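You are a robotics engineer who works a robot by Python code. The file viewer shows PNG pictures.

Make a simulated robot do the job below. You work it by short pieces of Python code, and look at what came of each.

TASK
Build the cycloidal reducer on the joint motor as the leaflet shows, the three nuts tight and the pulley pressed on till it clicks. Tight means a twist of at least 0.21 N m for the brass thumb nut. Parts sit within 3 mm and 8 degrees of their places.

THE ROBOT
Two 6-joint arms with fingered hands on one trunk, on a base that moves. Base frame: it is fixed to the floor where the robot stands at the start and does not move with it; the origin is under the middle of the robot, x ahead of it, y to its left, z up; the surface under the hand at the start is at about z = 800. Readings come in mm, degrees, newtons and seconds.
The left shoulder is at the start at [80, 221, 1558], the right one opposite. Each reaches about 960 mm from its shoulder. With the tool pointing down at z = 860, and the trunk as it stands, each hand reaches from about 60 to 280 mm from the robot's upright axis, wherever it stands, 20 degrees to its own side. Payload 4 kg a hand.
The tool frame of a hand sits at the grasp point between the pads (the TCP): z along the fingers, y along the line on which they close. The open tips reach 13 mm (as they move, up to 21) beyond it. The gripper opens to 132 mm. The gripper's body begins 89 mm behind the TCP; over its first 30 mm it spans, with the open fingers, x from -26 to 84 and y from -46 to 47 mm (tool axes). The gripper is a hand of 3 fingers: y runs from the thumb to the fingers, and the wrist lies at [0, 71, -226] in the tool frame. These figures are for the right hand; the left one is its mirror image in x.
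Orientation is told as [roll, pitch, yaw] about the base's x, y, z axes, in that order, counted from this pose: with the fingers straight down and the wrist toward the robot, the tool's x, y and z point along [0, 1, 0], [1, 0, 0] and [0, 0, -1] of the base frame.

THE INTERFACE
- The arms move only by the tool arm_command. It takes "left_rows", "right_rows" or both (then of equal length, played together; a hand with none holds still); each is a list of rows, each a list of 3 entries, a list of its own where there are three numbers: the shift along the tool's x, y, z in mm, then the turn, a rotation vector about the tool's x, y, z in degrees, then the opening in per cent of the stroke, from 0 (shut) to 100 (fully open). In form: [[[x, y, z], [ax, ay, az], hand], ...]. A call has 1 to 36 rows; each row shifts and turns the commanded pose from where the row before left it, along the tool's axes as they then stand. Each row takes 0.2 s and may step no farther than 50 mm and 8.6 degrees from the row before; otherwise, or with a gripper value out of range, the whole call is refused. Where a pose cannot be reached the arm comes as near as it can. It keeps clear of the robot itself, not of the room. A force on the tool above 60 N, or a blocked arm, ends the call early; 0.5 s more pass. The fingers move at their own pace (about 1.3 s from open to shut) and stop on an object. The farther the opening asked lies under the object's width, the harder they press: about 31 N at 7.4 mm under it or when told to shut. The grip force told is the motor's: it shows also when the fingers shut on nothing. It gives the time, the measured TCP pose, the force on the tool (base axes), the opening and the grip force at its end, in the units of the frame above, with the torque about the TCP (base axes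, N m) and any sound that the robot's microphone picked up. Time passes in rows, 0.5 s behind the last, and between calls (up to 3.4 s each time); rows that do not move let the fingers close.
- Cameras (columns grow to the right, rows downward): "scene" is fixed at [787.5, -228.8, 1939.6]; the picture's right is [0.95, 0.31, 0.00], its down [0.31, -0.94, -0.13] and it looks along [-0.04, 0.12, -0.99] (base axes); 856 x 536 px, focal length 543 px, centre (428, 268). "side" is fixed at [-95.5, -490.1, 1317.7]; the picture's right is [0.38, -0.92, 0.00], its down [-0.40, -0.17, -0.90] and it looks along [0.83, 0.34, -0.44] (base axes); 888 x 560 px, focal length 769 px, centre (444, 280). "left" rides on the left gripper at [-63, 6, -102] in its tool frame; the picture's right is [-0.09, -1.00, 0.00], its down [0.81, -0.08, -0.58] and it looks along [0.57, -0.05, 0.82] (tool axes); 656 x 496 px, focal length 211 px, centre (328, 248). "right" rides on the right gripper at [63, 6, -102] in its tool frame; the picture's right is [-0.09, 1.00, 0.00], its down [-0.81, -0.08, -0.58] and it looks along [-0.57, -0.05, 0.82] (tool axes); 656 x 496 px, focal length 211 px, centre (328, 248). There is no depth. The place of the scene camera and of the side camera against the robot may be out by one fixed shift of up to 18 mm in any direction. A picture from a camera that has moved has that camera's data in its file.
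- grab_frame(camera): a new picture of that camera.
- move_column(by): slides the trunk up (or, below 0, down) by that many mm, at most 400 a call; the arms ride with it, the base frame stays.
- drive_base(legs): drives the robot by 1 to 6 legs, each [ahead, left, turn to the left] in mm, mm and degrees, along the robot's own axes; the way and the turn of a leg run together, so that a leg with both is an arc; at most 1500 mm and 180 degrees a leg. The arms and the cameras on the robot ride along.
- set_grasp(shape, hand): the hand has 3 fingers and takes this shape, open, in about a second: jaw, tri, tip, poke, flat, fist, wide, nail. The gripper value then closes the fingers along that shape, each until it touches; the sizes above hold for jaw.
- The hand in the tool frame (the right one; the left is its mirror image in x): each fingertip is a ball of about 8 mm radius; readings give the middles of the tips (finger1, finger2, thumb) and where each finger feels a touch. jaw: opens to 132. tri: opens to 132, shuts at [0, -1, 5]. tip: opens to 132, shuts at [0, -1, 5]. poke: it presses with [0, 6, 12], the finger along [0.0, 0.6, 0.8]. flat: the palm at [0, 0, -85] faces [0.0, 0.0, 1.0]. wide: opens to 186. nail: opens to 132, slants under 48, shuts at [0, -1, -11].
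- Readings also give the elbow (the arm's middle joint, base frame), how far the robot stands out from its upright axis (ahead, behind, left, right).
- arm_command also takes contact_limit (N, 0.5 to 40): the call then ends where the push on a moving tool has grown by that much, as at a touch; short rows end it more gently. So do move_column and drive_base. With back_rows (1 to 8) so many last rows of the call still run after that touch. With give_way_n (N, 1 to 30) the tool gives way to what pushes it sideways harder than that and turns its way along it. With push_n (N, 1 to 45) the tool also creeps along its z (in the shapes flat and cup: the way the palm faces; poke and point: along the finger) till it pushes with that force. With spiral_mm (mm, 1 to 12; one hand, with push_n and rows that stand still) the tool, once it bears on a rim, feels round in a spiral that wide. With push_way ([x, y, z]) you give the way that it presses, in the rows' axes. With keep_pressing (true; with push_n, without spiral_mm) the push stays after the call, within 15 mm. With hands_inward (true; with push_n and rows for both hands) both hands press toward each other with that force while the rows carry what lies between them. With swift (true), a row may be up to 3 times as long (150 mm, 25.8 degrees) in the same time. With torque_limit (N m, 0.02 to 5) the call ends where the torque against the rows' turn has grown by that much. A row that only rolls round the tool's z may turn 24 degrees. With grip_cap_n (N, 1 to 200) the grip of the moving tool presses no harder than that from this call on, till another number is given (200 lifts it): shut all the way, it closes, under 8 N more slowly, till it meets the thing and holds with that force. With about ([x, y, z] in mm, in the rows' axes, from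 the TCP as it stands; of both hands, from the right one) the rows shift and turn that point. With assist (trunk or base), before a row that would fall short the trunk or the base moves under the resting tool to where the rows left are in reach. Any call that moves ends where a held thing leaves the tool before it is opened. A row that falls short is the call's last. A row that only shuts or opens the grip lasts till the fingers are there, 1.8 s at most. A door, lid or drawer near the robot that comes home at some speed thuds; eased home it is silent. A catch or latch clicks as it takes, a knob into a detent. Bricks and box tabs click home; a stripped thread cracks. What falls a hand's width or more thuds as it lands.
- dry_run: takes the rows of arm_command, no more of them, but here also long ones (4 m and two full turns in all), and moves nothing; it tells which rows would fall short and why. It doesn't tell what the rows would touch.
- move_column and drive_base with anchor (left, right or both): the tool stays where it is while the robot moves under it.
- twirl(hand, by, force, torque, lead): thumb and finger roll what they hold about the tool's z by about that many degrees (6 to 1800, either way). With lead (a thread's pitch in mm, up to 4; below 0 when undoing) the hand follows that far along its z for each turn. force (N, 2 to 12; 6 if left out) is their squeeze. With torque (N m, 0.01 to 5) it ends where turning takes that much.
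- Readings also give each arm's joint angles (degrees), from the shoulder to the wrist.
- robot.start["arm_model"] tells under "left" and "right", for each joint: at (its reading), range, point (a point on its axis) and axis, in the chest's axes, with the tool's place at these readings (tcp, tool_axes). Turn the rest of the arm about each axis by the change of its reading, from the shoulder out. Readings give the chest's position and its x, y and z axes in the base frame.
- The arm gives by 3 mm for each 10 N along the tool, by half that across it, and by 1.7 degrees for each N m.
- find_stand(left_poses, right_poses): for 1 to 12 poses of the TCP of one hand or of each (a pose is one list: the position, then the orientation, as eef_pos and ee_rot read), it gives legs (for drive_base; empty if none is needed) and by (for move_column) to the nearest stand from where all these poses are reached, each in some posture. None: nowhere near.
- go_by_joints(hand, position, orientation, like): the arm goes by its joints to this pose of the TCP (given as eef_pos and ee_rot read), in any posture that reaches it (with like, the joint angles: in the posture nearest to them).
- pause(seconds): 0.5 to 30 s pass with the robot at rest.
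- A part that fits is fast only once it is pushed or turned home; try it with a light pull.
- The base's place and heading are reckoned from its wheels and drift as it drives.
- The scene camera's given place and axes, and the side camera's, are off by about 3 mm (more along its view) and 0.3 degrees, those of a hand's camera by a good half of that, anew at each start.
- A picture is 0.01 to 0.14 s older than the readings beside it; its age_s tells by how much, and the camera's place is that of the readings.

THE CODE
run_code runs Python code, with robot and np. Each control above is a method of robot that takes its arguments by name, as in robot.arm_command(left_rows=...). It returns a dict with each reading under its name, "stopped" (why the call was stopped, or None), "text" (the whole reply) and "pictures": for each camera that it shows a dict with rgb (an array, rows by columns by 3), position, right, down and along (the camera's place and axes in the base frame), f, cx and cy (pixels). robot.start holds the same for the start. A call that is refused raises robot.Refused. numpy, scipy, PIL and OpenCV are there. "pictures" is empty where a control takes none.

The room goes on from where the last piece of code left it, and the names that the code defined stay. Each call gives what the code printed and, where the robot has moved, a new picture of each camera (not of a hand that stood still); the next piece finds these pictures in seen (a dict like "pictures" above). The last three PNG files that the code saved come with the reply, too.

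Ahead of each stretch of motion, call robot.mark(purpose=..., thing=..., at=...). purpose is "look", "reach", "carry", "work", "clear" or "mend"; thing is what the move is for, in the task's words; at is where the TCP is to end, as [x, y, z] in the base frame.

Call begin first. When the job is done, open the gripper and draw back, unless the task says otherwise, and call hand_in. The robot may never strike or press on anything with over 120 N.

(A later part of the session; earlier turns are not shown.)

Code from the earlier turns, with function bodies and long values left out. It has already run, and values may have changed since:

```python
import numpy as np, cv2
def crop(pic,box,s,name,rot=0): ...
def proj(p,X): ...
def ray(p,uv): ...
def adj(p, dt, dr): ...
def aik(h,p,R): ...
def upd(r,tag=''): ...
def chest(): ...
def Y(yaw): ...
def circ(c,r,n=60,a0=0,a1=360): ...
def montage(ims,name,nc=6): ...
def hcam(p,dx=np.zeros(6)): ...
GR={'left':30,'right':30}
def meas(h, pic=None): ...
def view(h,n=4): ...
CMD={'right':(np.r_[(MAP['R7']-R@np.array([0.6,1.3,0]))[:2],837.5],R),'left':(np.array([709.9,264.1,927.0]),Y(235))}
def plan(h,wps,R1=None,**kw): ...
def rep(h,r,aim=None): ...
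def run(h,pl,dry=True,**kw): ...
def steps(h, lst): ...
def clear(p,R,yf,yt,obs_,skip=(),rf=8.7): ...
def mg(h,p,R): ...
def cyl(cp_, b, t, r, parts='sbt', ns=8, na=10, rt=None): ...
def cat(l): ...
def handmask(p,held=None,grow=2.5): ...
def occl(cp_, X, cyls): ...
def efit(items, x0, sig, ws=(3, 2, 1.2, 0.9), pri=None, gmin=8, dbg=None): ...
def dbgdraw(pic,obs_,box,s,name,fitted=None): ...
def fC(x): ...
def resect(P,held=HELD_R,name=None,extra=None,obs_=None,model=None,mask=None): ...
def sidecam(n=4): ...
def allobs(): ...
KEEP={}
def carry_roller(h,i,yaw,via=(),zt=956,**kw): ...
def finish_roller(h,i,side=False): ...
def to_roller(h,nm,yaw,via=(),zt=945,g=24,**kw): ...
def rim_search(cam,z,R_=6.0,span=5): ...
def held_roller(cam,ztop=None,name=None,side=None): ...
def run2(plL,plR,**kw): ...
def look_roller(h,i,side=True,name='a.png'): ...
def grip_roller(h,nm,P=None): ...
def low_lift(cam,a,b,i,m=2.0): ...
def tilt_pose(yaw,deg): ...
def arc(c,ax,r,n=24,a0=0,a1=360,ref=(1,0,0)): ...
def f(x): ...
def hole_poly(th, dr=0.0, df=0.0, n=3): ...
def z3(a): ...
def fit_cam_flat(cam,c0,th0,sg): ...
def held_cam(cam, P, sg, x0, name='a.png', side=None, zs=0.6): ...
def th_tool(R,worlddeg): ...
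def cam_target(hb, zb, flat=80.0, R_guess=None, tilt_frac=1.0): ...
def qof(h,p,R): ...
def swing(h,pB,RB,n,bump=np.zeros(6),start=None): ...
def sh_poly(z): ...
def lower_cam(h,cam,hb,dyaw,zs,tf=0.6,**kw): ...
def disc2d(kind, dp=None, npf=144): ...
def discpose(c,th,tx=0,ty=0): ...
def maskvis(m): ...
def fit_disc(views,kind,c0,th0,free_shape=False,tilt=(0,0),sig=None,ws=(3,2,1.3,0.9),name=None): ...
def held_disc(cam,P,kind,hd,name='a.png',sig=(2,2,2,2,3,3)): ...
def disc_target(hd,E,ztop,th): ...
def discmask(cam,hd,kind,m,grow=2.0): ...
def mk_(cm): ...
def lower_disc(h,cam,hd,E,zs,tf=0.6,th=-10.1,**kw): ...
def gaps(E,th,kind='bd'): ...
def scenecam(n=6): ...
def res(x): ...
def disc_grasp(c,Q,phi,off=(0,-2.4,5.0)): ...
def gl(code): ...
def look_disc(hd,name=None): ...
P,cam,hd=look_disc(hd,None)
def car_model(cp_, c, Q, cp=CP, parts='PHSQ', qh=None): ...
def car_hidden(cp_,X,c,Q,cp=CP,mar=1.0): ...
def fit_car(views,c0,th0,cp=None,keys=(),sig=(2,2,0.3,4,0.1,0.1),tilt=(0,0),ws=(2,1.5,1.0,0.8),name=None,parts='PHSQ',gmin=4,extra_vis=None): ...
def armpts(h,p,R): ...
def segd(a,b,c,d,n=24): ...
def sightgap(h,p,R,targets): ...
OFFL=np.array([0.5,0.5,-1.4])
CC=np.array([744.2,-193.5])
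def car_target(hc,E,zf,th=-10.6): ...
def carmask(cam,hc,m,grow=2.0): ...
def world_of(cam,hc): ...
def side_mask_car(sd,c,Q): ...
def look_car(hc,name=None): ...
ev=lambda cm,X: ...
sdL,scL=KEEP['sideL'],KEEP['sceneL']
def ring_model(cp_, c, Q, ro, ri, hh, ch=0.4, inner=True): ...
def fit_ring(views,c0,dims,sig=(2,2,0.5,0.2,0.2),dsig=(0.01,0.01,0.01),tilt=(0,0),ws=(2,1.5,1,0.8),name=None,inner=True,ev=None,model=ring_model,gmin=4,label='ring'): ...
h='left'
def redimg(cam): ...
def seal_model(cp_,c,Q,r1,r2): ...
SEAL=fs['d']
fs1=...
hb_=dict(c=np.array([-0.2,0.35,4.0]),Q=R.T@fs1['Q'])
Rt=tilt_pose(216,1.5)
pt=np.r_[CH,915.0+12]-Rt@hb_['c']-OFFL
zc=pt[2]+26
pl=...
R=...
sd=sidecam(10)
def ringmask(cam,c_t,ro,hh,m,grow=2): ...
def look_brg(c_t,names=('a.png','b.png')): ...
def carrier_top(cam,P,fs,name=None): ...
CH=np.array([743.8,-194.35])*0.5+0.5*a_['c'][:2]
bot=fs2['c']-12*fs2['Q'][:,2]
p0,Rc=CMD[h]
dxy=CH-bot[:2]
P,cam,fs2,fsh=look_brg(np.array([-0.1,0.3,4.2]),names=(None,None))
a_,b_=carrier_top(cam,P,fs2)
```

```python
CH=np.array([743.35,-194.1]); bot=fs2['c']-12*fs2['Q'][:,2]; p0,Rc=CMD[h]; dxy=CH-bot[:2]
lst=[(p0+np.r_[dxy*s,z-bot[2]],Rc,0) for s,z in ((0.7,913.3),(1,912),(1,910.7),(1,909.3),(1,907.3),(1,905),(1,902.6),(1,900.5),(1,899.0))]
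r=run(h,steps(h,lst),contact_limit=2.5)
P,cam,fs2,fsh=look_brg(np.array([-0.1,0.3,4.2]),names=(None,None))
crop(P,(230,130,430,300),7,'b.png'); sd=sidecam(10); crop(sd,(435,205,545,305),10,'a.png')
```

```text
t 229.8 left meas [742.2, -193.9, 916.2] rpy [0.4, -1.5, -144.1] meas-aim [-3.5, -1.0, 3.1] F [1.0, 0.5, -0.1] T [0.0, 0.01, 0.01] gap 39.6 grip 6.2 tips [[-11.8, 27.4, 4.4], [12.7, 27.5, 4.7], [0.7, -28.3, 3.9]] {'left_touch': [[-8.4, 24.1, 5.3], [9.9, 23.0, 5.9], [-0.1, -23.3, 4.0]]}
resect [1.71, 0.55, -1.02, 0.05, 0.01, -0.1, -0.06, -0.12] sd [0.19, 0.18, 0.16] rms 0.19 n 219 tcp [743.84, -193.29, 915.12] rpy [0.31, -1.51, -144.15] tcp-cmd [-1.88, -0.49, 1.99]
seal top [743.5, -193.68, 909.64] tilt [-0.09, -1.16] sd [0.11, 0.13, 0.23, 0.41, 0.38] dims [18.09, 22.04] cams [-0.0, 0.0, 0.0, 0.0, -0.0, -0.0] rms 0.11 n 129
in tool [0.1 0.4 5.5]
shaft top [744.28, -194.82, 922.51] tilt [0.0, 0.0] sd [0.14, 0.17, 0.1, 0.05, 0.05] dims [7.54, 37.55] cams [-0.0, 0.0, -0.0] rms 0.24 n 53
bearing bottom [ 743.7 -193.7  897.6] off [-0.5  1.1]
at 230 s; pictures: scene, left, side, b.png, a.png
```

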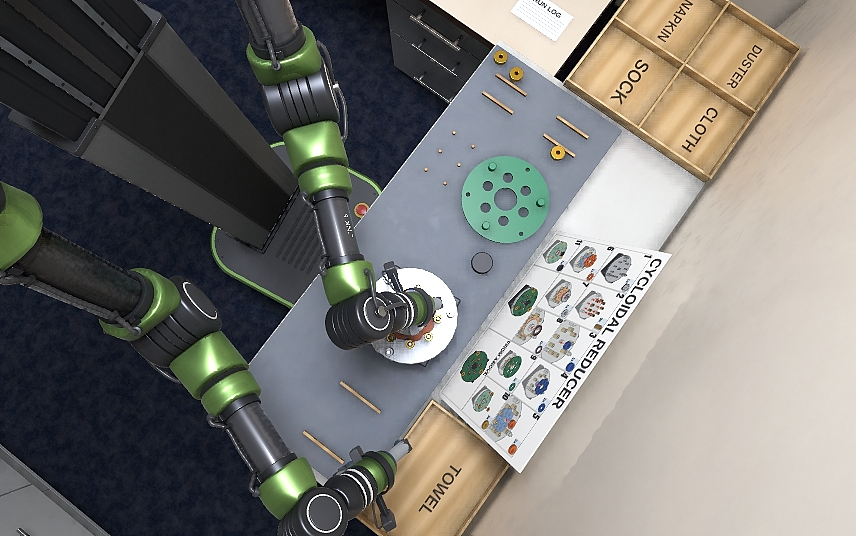

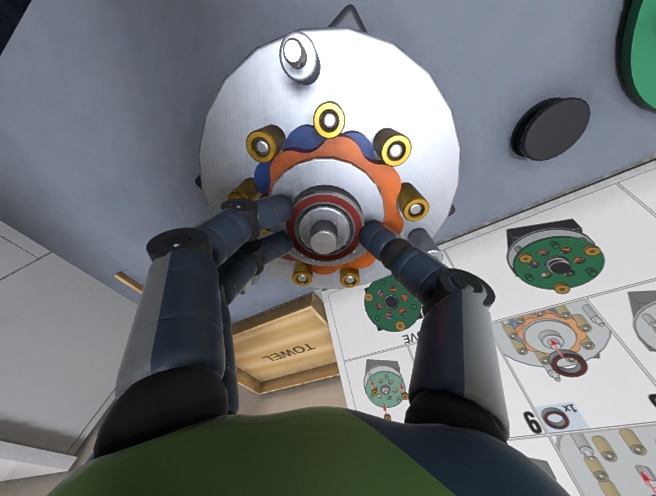

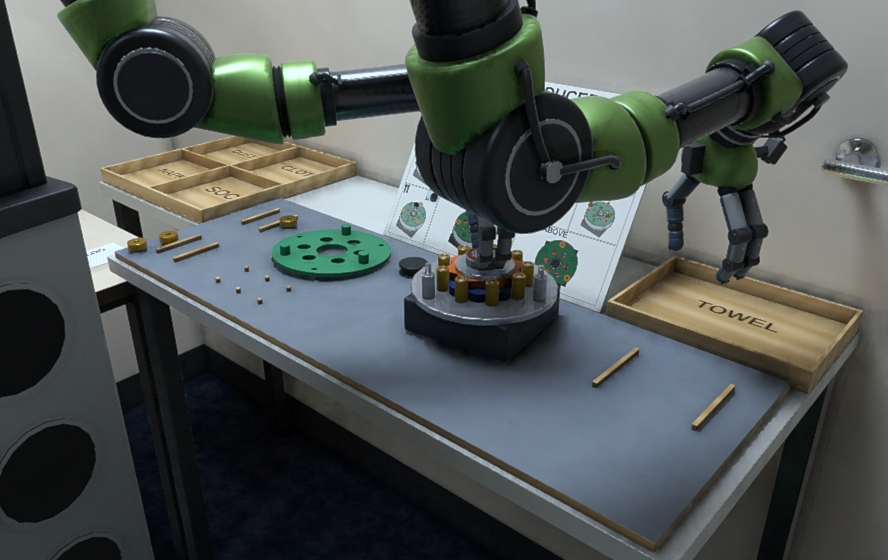

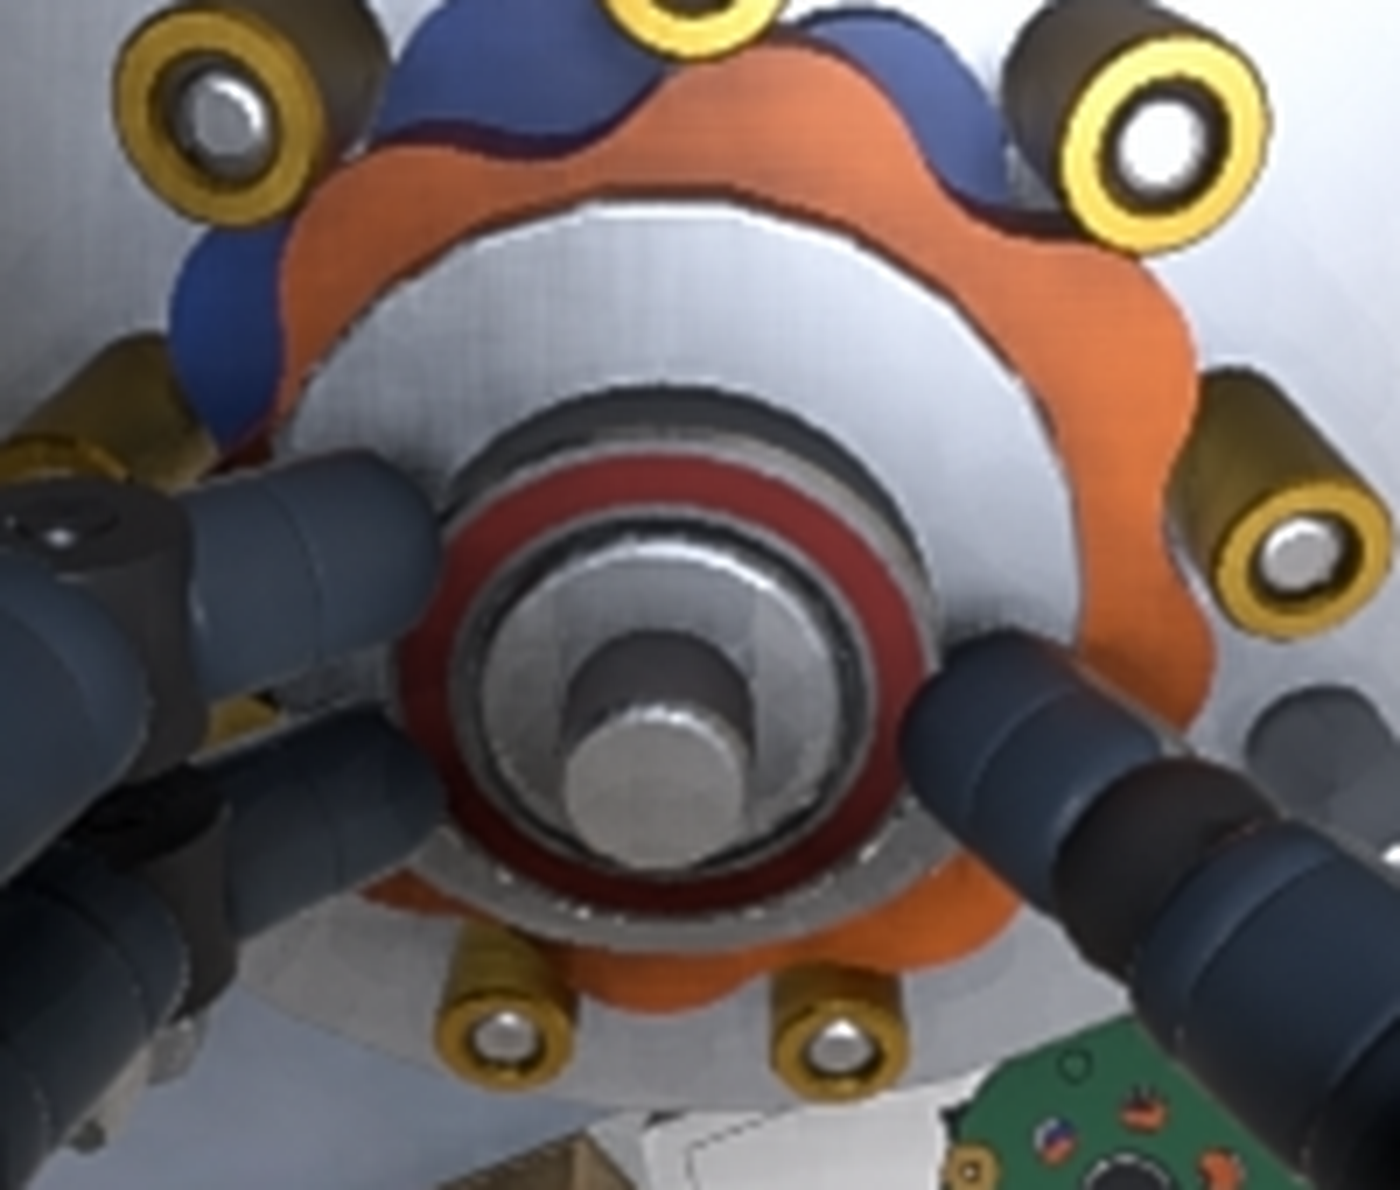

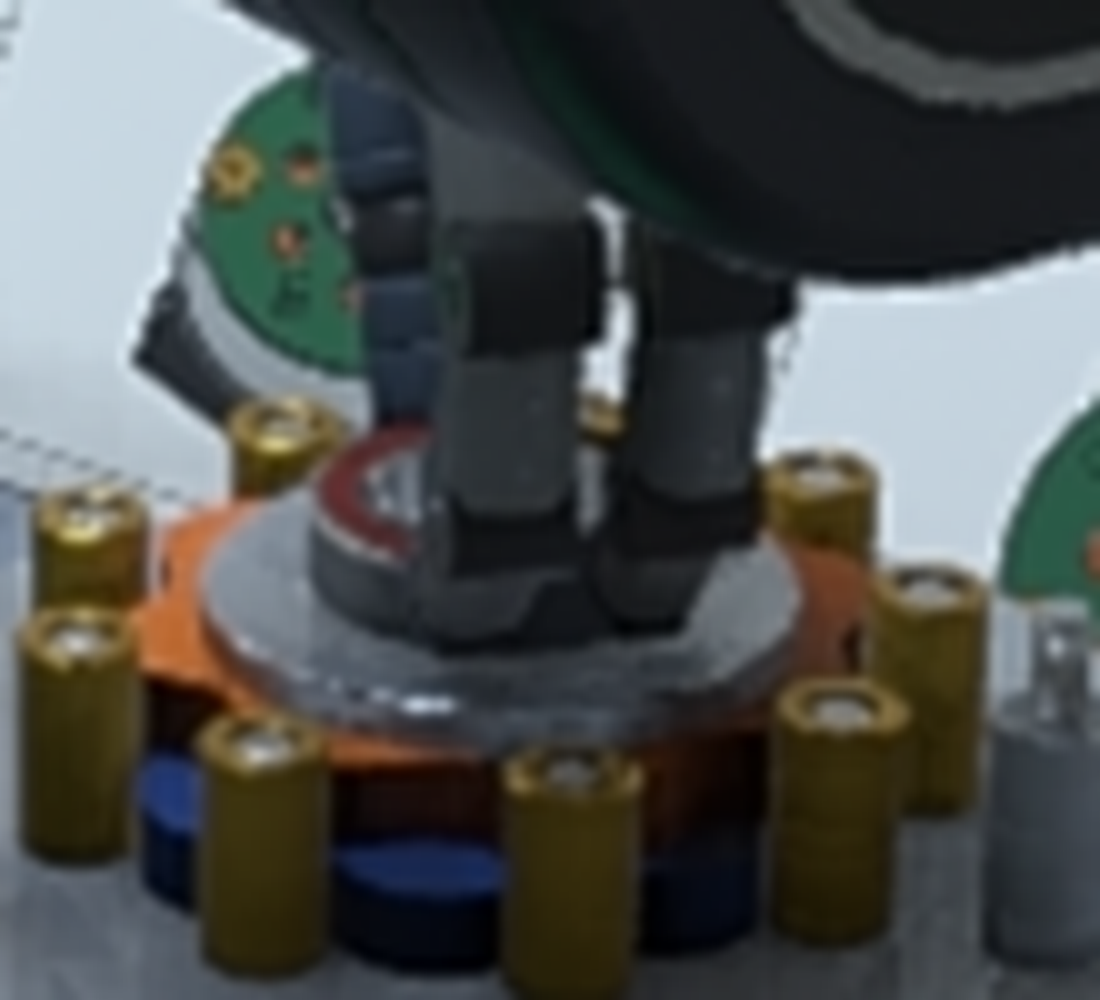

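```python
KP=dict(R=92.5,rc=24.6,Rw=46.,rw=11.,Rs=79.,rs=4.4,Rk=72.,rk=8.3,hk=15.,tk=6.)
def cover_model(cp_,c,Q,kp,parts='OCWSKB'):
    # c: centre of the top face; a small hole on +x
    up=Q[:,2]; l=[]; e=lambda a:Q@np.array([np.cos(np.radians(a)),np.sin(np.radians(a)),0])
    if 'O' in parts: l.append(arc(c,up,kp['R'],120))
    if 'B' in parts: l.append(cyl(cp_,c-up*kp['tk'],c,kp['R'],'b',2,40))
    if 'C' in parts: l.append(arc(c,up,kp['rc'],36))
    if 'W' in parts: l+=[arc(c+kp['Rw']*e(30+60*k),up,kp['rw'],20) for k in range(6)]
    if 'S' in parts: l+=[arc(c+kp['Rs']*e(120*k),up,kp['rs'],14) for k in range(3)]
    if 'K' in parts: l+=[cyl(cp_,c+kp['Rk']*e(60+120*k),c+kp['Rk']*e(60+120*k)+up*kp['hk'],kp['rk'],'sb',5,8) for k in range(3)]+[arc(c+kp['Rk']*e(60+120*k)+up*kp['hk'],up,kp['rk'],16) for k in range(3)]
    return cat(l)
def fit_cover(views,c0,th0,kp=None,keys=(),sig=(2,2,2,2,2,2),tilt=(0,0),ws=(2,1.5,1.0,0.8),name=None,parts='OCWSKB',gmin=5,ev=None):
    kp=dict(kp or KP); nk=len(keys); last={}
    def geom(x):
        q=dict(kp)
        for j,k in enumerate(keys): q[k]=kp[k]+x[6+j]
        c,Q=discpose(np.array(c0)+x[:3],th0+x[3],tilt[0]+x[4],tilt[1]+x[5]); return c,Q,q
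    def mkf(k):
        def f(x):
            c,Q,q=geom(x); cam=adj(views[k][0],x[6+nk+3*k:9+nk+3*k],np.zeros(3)); last[k]=(c,Q,q)
            return (cam,*cover_model(cam['position'],c,Q,q,parts))
        return f
    def mkv(k):
        def vis(cam,X,uv):
            c,Q,q=last[k]; m=views[k][1]
            cy=[(q['Rk']*np.array([np.cos(np.radians(60+120*j)),np.sin(np.radians(60+120*j))]),q['rk'],0,q['hk']) for j in range(3)]
            ok=~occl((cam['position']-c)@Q,(X-c)@Q,cy)
            if ev is not None: ok&=ev(cam,X)
            return ok if m is None else ok&(m[uv[:,1].astype(int),uv[:,0].astype(int)]==0)
        return vis
    items=[(v[0],mkf(k),mkv(k)) for k,v in enumerate(views)]
    sg=list(sig)+[1.0]*nk+sum([[v[2]]*3 for v in views],[]); dbg=[]
    x,sx,e,n=efit(items,np.zeros(len(sg)),sg,ws=ws,dbg=dbg,gmin=gmin); c,Q,q=geom(x)
    print('cover top',np.round(c,2).tolist(),'th %.2f'%(th0+x[3]),'tilt',np.round(np.array(tilt)+x[4:6],2).tolist(),'sd',np.round(sx[:6],2).tolist(),{k:round(float(q[k]),2) for k in keys},'cams',np.round(x[6+nk:],1).tolist(),'rms %.2f n %d'%(e,n))
    if name:
        ims=[]
        for k,v in enumerate(views):
            cm,X,T=items[k][1](x); uv=proj(cm,X[dbg[k][0]]); u,w=((uv.min(0)+uv.max(0))/2).astype(int); hs=int((uv.max(0)-uv.min(0)).max()/2+6); S_=1300 if len(views)==1 else 800 if len(views)<=4 else 640
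            ims.append(cv2.resize(dbgdraw(v[0],dbg[k],(u-hs,w-hs,u+hs,w+hs),S_/2/hs,None,(cm,X,T)),(S_,S_)))
        montage(ims,name,1 if len(ims)==1 else 2 if len(ims)<=4 else 3)
    return dict(c=c,Q=Q,th=th0+x[3],tl=np.array(tilt)+x[4:6],kp=q)
cv0=fit_cover([(sdL,None,0.2),(scL,None,0.2)],[856,98.8,820.5],71.3,keys=tuple(KP),tilt=(0.9,2.6),ws=(2.5,1.8,1.2,0.8))
vs=[(sdL,None,0.2),(scL,None,0.2)]+[(hcam(KEEP[k]),handmask(KEEP[k],None,2.5),1.0) for k in ('car0','car4','b1')]+[(hcam(KEEP['od3']),discmask(dict(hcam(KEEP['od3']),tcp=KEEP['od3']['tcp']),hd,'od',handmask(KEEP['od3'],None,2.5)),1.0)]
cv=fit_cover(vs,cv0['c'],cv0['th'],kp=cv0['kp'],keys=tuple(KP),tilt=cv0['tl'],ws=(3,2,1.3,0.8),name='a.png')
```

```text
cover top [856.05, 99.46, 819.64] th 71.43 tilt [0.84, 2.67] sd [0.21, 0.19, 0.26, 0.07, 0.06, 0.06] {'R': 92.0, 'rc': 24.39, 'Rw': 46.06, 'rw': 10.66, 'Rs': 79.15, 'rs': 4.42, 'Rk': 72.11, 'rk': 7.35, 'hk': 14.91, 'tk': 0.48} cams [0.0, -0.0, 0.0, -0.0, 0.0, 0.0] rms 0.13 n 900
cover top [855.91, 99.38, 819.84] th 71.35 tilt [0.93, 2.62] sd [0.19, 0.17, 0.23, 0.03, 0.03, 0.03] {'R': 92.03, 'rc': 24.36, 'Rw': 46.0, 'rw': 10.62, 'Rs': 78.99, 'rs': 4.31, 'Rk': 71.97, 'rk': 7.64, 'hk': 15.01, 'tk': 0.09} cams [0.1, -0.0, 0.1, -0.1, -0.0, -0.0, 0.4, 0.4, -0.6, 0.0, -0.0, -1.2, 0.4, 0.8, -0.4, 0.8, -0.0, -0.6] rms 0.13 n 1779
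at 230 s; pictures: a.png
```

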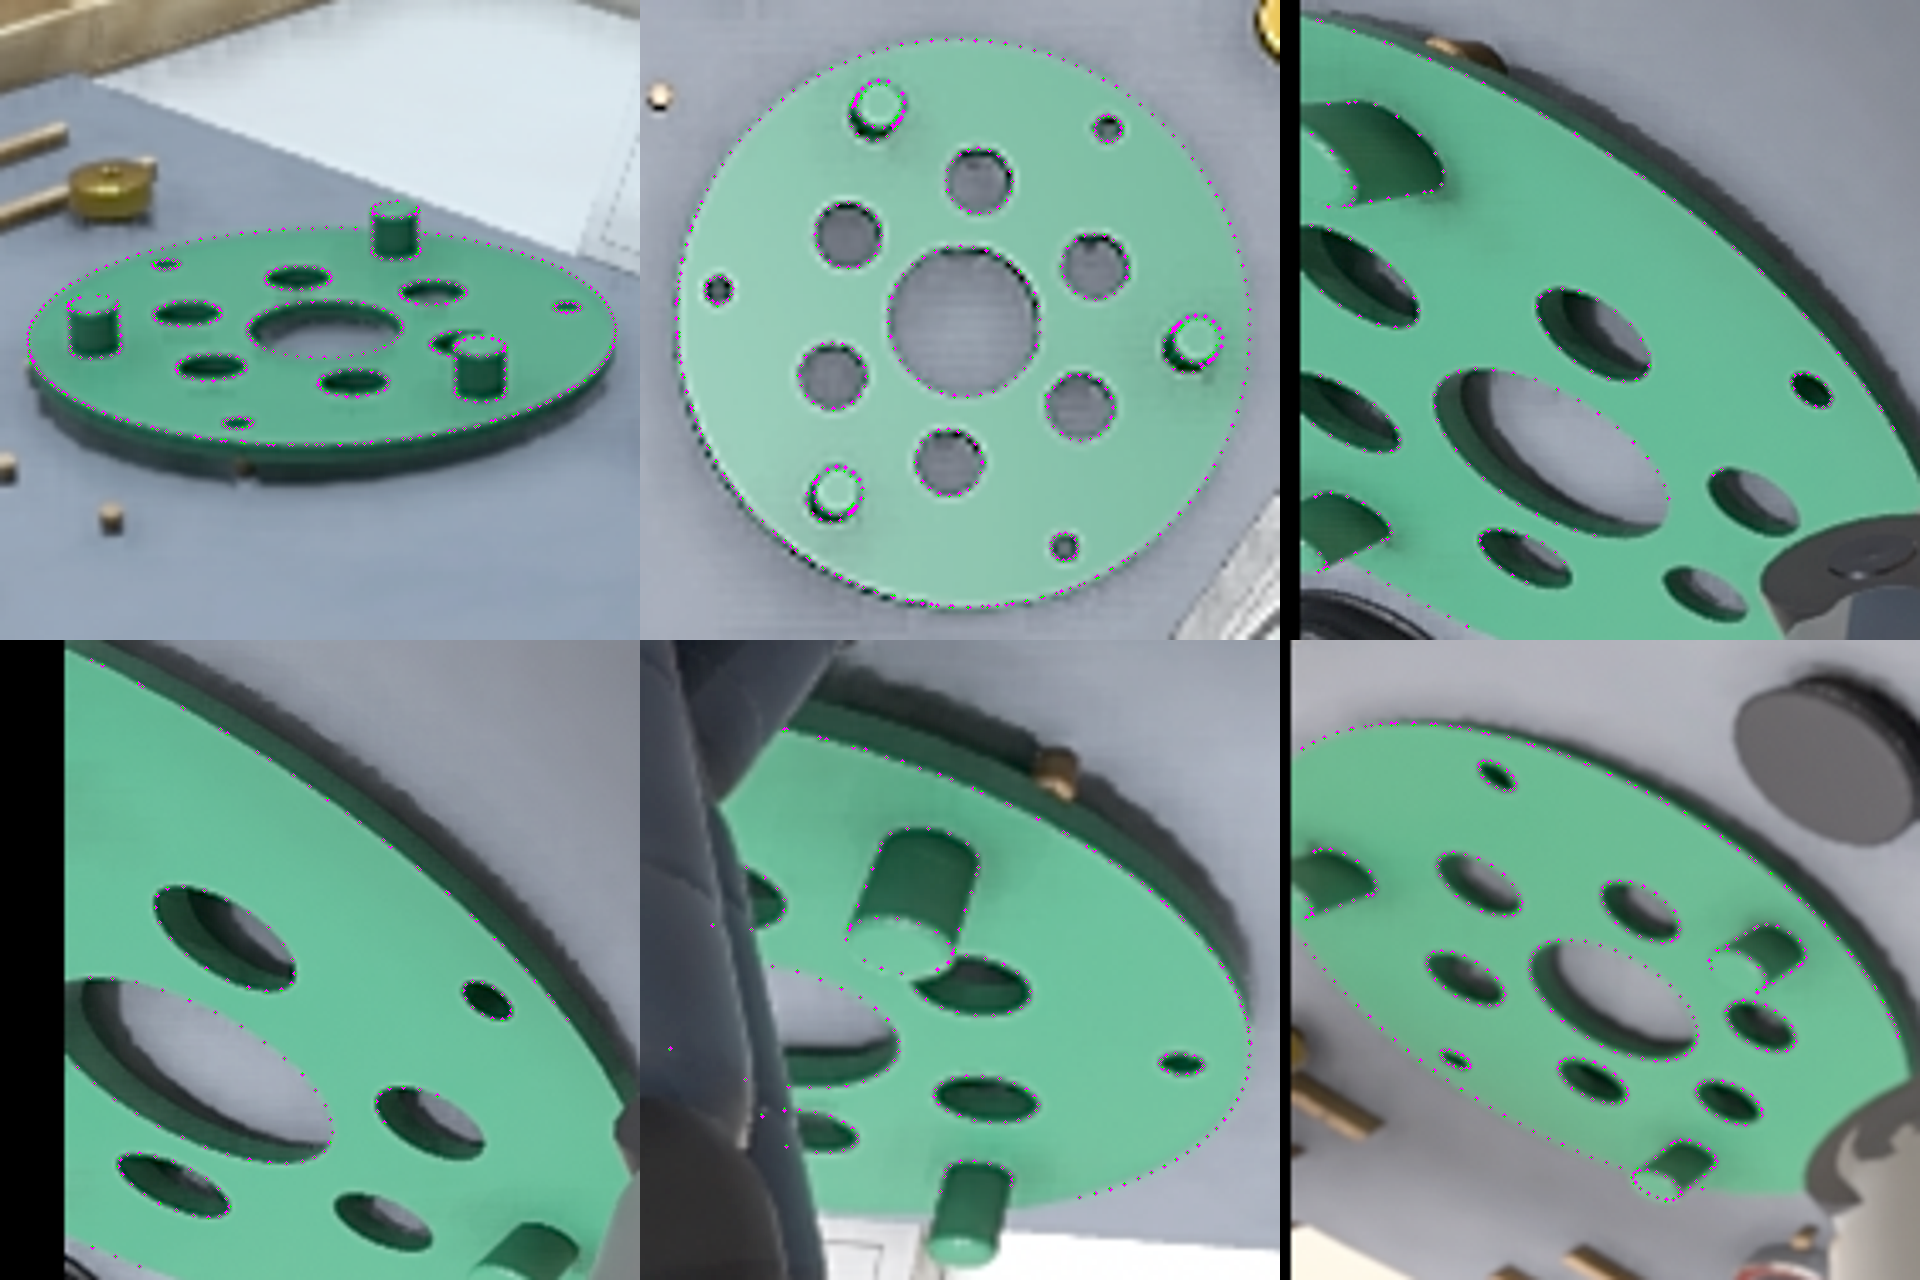

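```python
KP=cv['kp']; KP['tk']=5.0; KP['rk']=7.8; COV=cv
def q6(h,p,R):
    c,M=chest(); s=aik(h,M.T@(np.array(p)-c),M.T@R); return s
for hh in ('left','right'):
    print(hh)
    for yaw in range(0,360,10):
        print(yaw,[round(mg(hh,np.array(p,float),Y(yaw))) for p in ([856,99,822],[856,99,930],[800,-50,935],[744,-193,935],[744,-193,900])],end=' | ')
        if yaw%30==20: print()
print(np.round(q6('left',[744,-193,935],Y(140))[0]),np.round(q6('left',[856,99,822],Y(191))[0]),np.round(q6('left',[856,99,930],Y(191))[0]))
print(robot.start.keys())
```

```text
left
0 [4, -18, -15, -4, 1] | 10 [4, -17, -11, 0, 5] | 20 [6, -14, -8, 4, 9] | 
30 [8, -11, -3, 9, 14] | 40 [11, -7, 2, 15, 19] | 50 [14, -3, 7, 20, 25] | 
60 [18, 2, 13, 26, 31] | 70 [23, 8, 19, 32, 36] | 80 [28, 13, 25, 37, 42] | 
90 [34, 19, 31, 42, 45] | 100 [40, 25, 37, 31, 34] | 110 [46, 31, 39, 19, 21] | 
120 [52, 37, 28, 7, 8] | 130 [50, 39, 16, -6, -6] | 140 [38, 29, 4, 3, 4] | 
150 [24, 17, -7, 16, 18] | 160 [8, 4, 7, 28, 30] | 170 [-6, -7, 19, 39, 42] | 
180 [11, 6, 31, 39, 44] | 190 [26, 19, 41, 33, 38] | 200 [40, 31, 35, 28, 32] | 
210 [52, 41, 30, 22, 26] | 220 [51, 36, 24, 16, 21] | 230 [45, 30, 18, 11, 15] | 
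240 [39, 24, 12, 6, 11] | 250 [33, 18, 6, 1, 6] | 260 [27, 12, 1, -3, 2] | 
270 [22, 7, -4, -7, -1] | 280 [17, 2, -8, -10, -3] | 290 [13, -3, -12, -12, -5] | 
300 [10, -8, -15, -13, -6] | 310 [8, -12, -18, -14, -7] | 320 [6, -15, -19, -13, -6] | 
330 [4, -17, -19, -12, -5] | 340 [3, -18, -19, -10, -4] | 350 [3, -19, -17, -8, -2] | 
right
0 [-9, -9, -11, -22, -16] | 10 [-9, -9, -12, -23, -17] | 20 [-9, -9, -13, -22, -16] | 
30 [-9, -9, -13, -20, -14] | 40 [-9, -9, -12, -17, -12] | 50 [-9, -9, -10, -14, -9] | 
60 [-9, -9, -8, -10, -5] | 70 [-9, -9, -5, -5, 0] | 80 [-9, -9, -1, 0, 5] | 
90 [-9, -9, 4, 6, 10] | 100 [-9, -9, 9, 12, 16] | 110 [-9, -9, 14, 18, 22] | 
120 [-9, -9, 19, 24, 28] | 130 [-9, 26, 25, 30, 35] | 140 [-9, 35, 31, 36, 41] | 
150 [-9, 42, 37, 38, 41] | 160 [-9, 47, 42, 27, 30] | 170 [-9, 50, 33, 15, 17] | 
180 [-9, 38, 22, 3, 3] | 190 [-9, 26, 9, -5, -5] | 200 [-9, 12, -4, 8, 9] | 
210 [3, -2, 1, 20, 22] | 220 [9, 1, 14, 32, 34] | 230 [-9, 15, 26, 39, 44] | 
240 [-9, 29, 37, 34, 38] | 250 [-9, 41, 40, 28, 32] | 260 [-9, 50, 35, 21, 26] | 
270 [-9, 46, 29, 15, 20] | 280 [-9, 41, 23, 9, 14] | 290 [-9, 34, 17, 4, 8] | 
300 [-9, 23, 12, -2, 3] | 310 [-9, -9, 7, -7, -2] | 320 [-9, -9, 2, -11, -6] | 
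330 [-9, -9, -2, -15, -10] | 340 [-9, -9, -6, -19, -13] | 350 [-9, -9, -9, -21, -15] | 
[ -40.    8.   92.   -7.  -61. -169.] [  -5.    2.   80.  -22.  -48. -144.] [  -5.    1.  100.  -18.  -65. -152.]
dict_keys(['stopped', 'text', 'time_s', 'left_eef_pos', 'left_ee_rot', 'left_ft_force', 'left_wrist_torque', 'left_finger_gap', 'left_gripper_force', 'left_shape', 'left_fingertips', 'left_joint angles', 'left_elbow', 'right_eef_pos', 'right_ee_rot', 'right_ft_force', 'right_wrist_torque', 'right_finger_gap', 'right_gripper_force', 'right_shape', 'right_fingertips', 'right_joint angles', 'right_elbow', 'trunk travel left (down, up)', 'robot x, y, heading', 'stands out', 'chest position', 'chest axes', 'pictures', 'arm_model'])
at 230 s; pictures: none, as the robot has not moved
```

```python
h='left'
cC,cQ=COV['c'],COV['Q']
yv=cQ@np.array([np.cos(np.radians(120)),np.sin(np.radians(120)),0])   # towards the small hole on the high side
print(yv,np.degrees(np.arctan2(yv[1],yv[0])))
yawC=np.degrees(np.arctan2(yv[1],yv[0]))%360
Rh=Y(yawC); ph=np.r_[(cC+yv*5.7)[:2],868.]-OFFL
p0,Rc=CMD[h]; p0m=meas(h)[0]
GR[h]=42
pl=plan(h,[np.r_[p0[:2],955],np.r_[p0[:2]*0.55+ph[:2]*0.45,950],np.r_[ph[:2]+[-6,-16],905],ph],Rh,g=100,g_win=(0.25,0.9),fillet=[14,60,30],rot_win=(0.15,0.9),vmax=280,acc=500)
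GR[h]=0
pl=([(p0,Rc,42)]+pl[0],pl[1])
extra=[(CH,8,900,923,'cshaft'),(CH,24,898,910,'brg')]
for p,R,g in pl[0]:
    y=8+66*g/100
    print(np.round(p,1),round(g),'mg %.1f'%mg(h,p,R),clear(p,R,y,-y-1,allobs()+extra,skip=('shaft',)))
robot.mark(purpose='reach',thing='green cover',at=[float(x) for x in np.r_[ph[:2],816]])
r=run(h,pl)
r=upd(robot.set_grasp(shape='wide',hand='left')); GR[h]=100; rep(h,r,CMD[h])
P=view(h); KEEP['cv0']=P
sd=sidecam(8); crop(sd,(250,110,410,290),7,'a.png'); crop(P,(0,0,656,496),2,'b.png')
```

```text
[-1.  -0.2  0. ] -168.6234751980726
[ 745.7 -192.8  913.1] 42 mg 21.6 (np.float64(2.4530079226328603), 'brg')
[ 745.7 -192.8  921.7] 42 mg 20.4 (np.float64(4.658141613702531), 'brg')
[ 745.9 -192.2  945.2] 42 mg 17.7 (np.float64(23.480280043213046), 'cshaft')
[ 756.5 -162.6  953.8] 44 mg 18.8 (np.float64(17.934587312241593), 'cshaft')
[ 771.2 -121.7  952.3] 52 mg 22.6 (np.float64(32.4647713454912), 'cshaft')
[787.5 -76.3 948. ] 60 mg 27.8 (np.float64(41.91808832098181), 'q1')
[804.  -29.9 938.7] 68 mg 34.3 (np.float64(67.00555970133043), 'motor')
[819.8  14.2 926.1] 76 mg 41.3 (np.float64(83.95159925103117), 'k3')
[833.8  53.5 913.8] 85 mg 34.2 (np.float64(74.80846585804535), 'cov')
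[843.9  81.9 896.5] 93 mg 27.9 (np.float64(51.03635942456211), 'k2')
[848.5  94.3 877.1] 100 mg 25.0 (np.float64(30.441484765721544), 'k2')
[849.8  97.8 869.4] 100 mg 24.9 (np.float64(22.699999999999978), 'k2')
Traceback (most recent call last):
  File "code122", line 18, in <module>
    r=run(h,pl)
  File "code21", line 29, in run
    r=upd(robot.arm_command(**{h+'_rows':rows},**kw)); GR[h]=ps[-1][2]; note_pair(h); rep(h,r,ps[-1][:2])
          ~~~~~~~~~~~~~~~~~^^^^^^^^^^^^^^^^^^^^^^^^^
Refused: row 7 steps farther than a row can; nothing moved
at 230 s; pictures: scene, side
```

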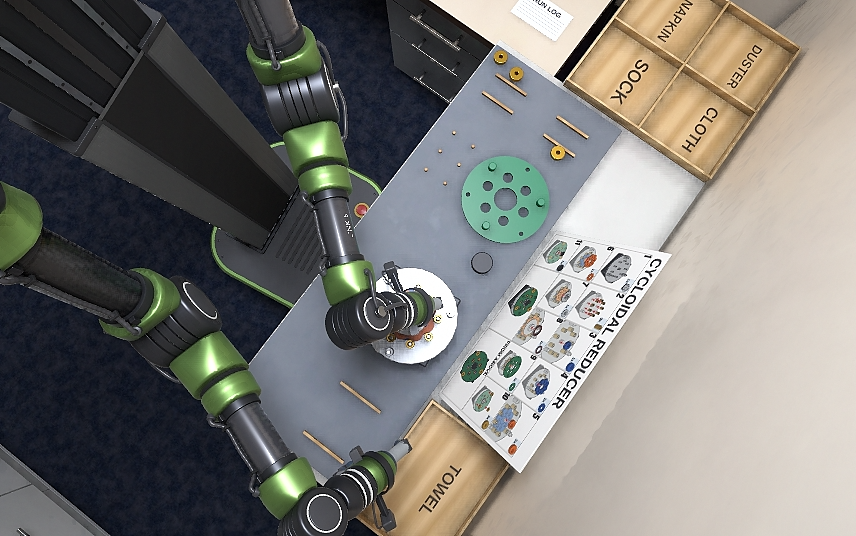

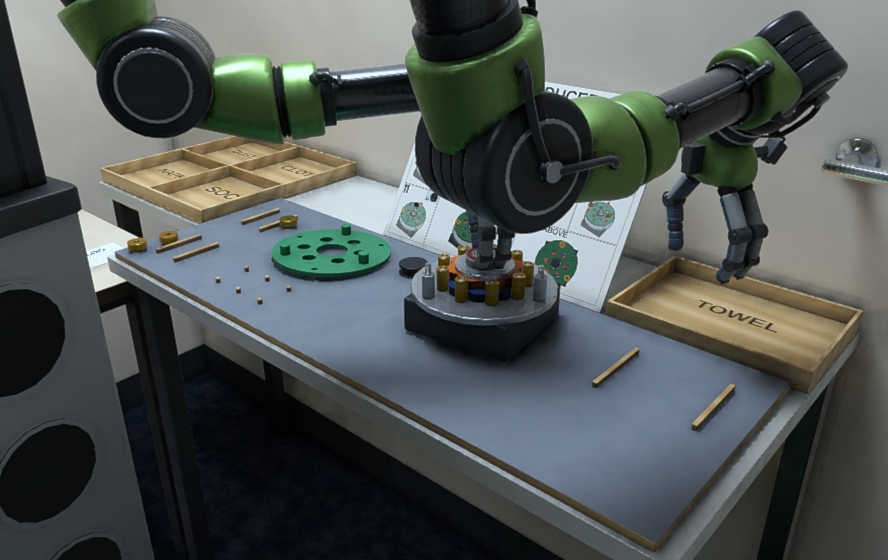

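```python
GR[h]=42
pl=plan(h,[np.r_[p0[:2],958],np.r_[p0[:2]*0.55+ph[:2]*0.45,950],np.r_[ph[:2]+[-6,-16],905],ph],Rh,g=100,g_win=(0.25,0.9),fillet=[14,60,30],rot_win=(0.15,0.9),n=13)
GR[h]=0
pl=([(p0,Rc,42)]+pl[0],pl[1])
print(min(clear(p,R,8+66*g/100,-9-66*g/100,allobs()+extra,skip=('shaft','brg')) for p,R,g in pl[0]))
r=run(h,pl)
r=upd(robot.set_grasp(shape='wide',hand='left')); GR[h]=100; rep(h,r,CMD[h])
P=view(h); KEEP['cv0']=P
sd=sidecam(8); crop(sd,(250,110,410,290),7,'a.png'); crop(P,(0,0,656,496),2,'b.png')
```

```text
(np.float64(7.244710261802158), 'q7')
t 234.6 left meas [847.4, 95.8, 871.3] rpy [0.4, -0.0, -168.9] meas-aim [-2.4, -1.9, 1.9] F [0.1, 0.1, 1.1] T [-0.04, 0.01, -0.04] gap 131.3 grip 0.1 tips [[-12.5, 73.6, 5.1], [12.5, 74.7, 5.8], [-0.5, -75.1, 4.4]] 
t 235.5 left meas [847.4, 95.8, 871.4] rpy [0.4, -0.0, -168.9] meas-aim [-2.4, -2.0, 2.0] F [0.4, -0.7, 0.2] T [-0.02, -0.01, 0.02] gap 183.2 grip 0.0 tips [[-12.6, 101.9, -12.6], [12.0, 101.0, -12.0], [-0.5, -100.0, -13.2]]
at 235 s; pictures: scene, left, side, a.png, b.png
```

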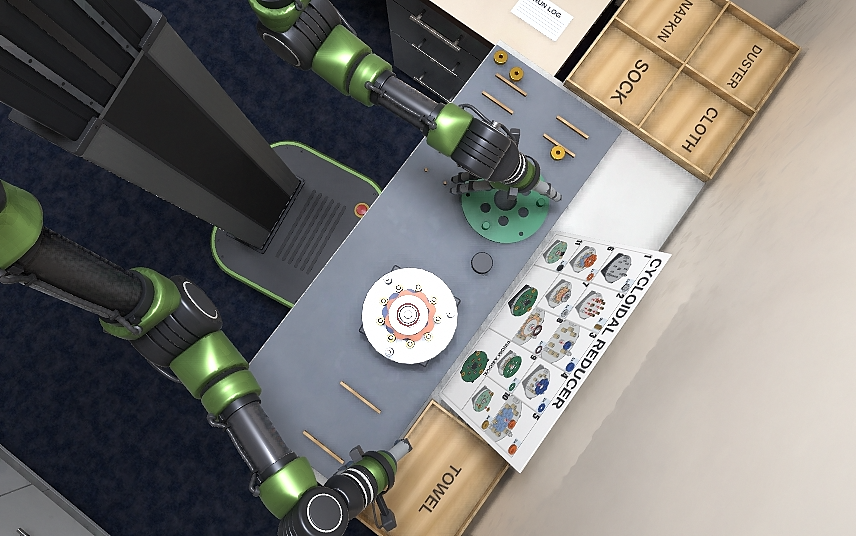

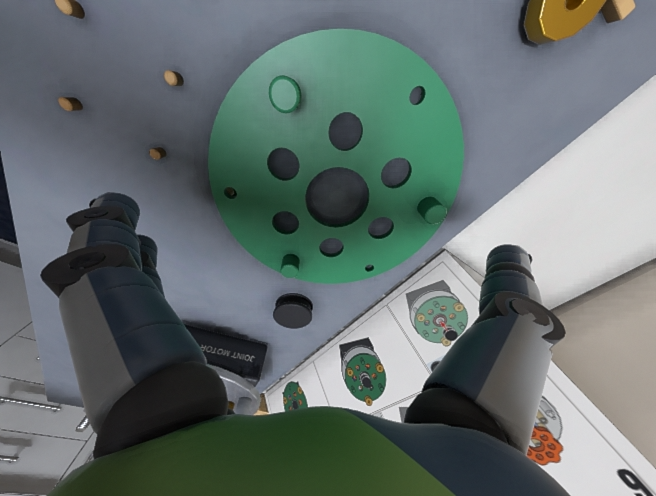

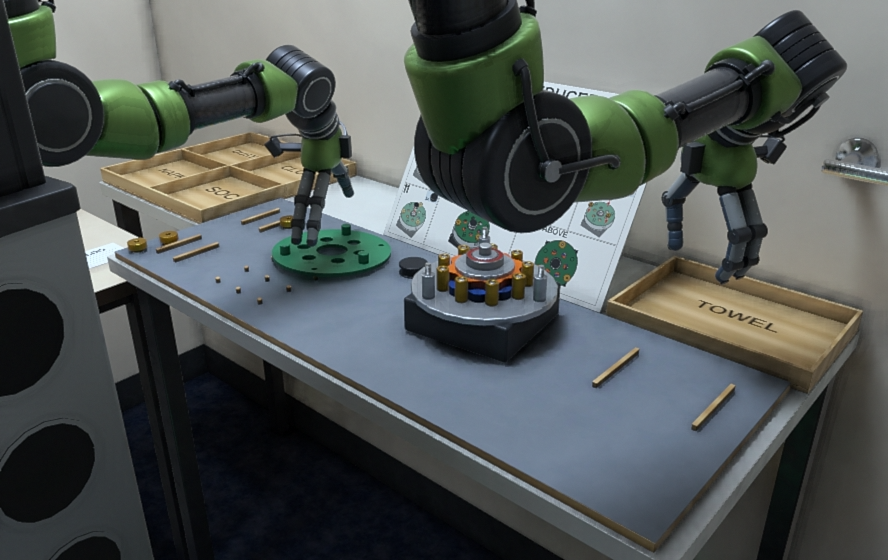

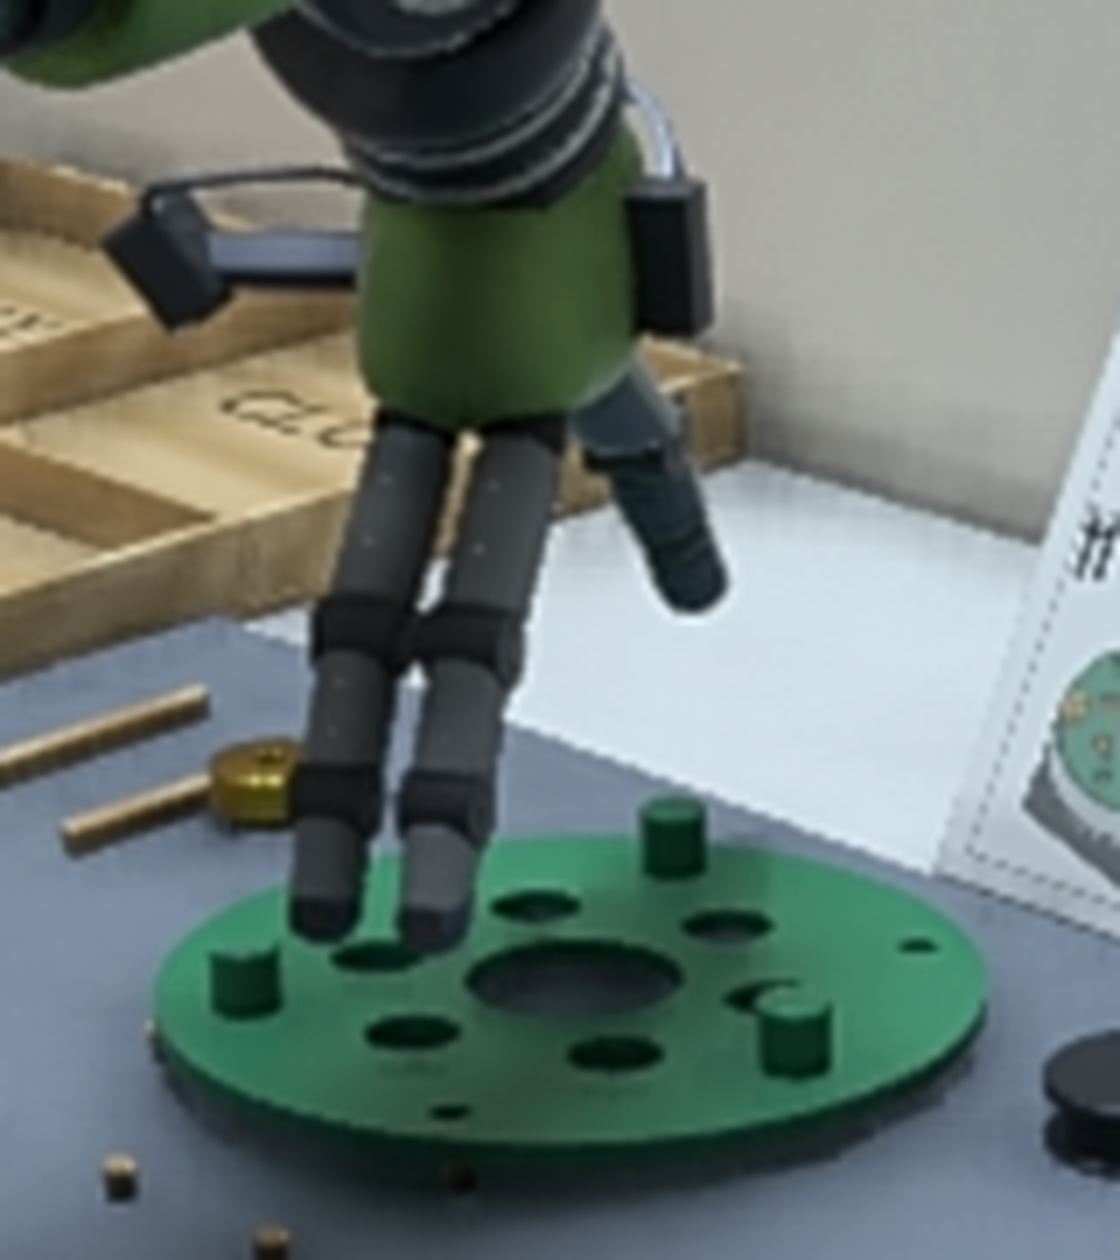

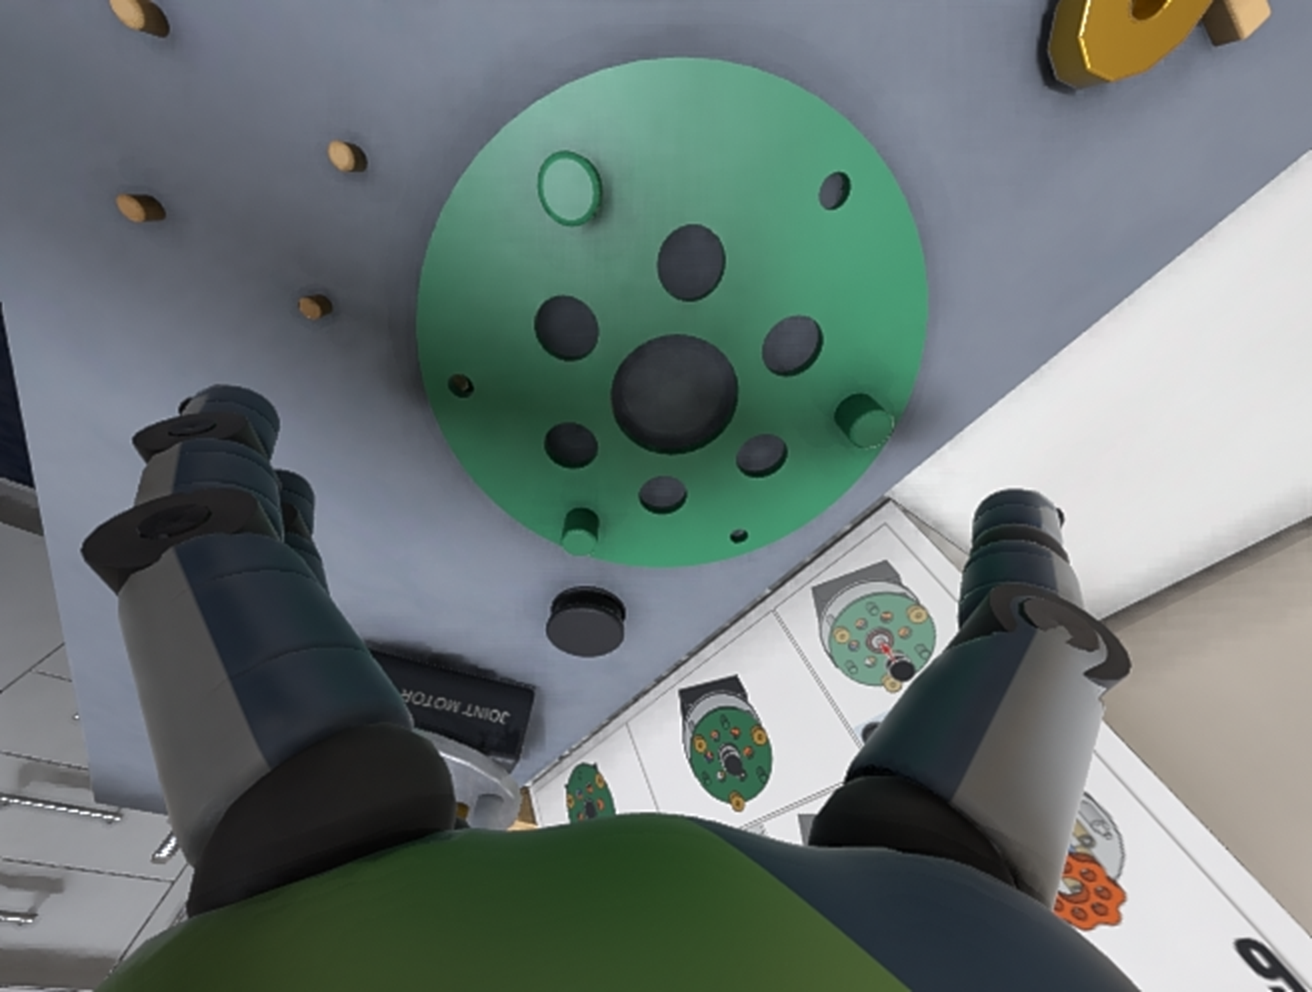

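```python
cam=hcam(P); cam['tcp']=P['tcp']; t,R=P['tcp']
def on_toolx(P,cam,uv,x):
    t,R=P['tcp']; o=R.T@(cam['position']-t); d=R.T@ray(cam,np.array(uv,float)); return o+d*(x-o[0])/d[0]
for nm,uv,x in (('DIP',(95,214),-21),('PIP',(86,260),-22.5),('tIP',(527.5,309),-11),('tball',(509,262),0)):
    print(nm,np.round(on_toolx(P,cam,uv,x),1))
crop(P,(30,180,190,330),8,'a.png'); crop(P,(450,230,590,370),8,'b.png')
sc=scenecam(8); crop(sc,(430,150,590,240),9,'c.png')
pr=view('right'); 
```

```text
DIP [-21.   86.5 -30.9]
PIP [-22.5  65.3 -57.6]
tIP [-11.  -69.2 -55. ]
tball [   0.  -101.1  -12.3]
at 235 s; pictures: a.png, b.png, c.png
```

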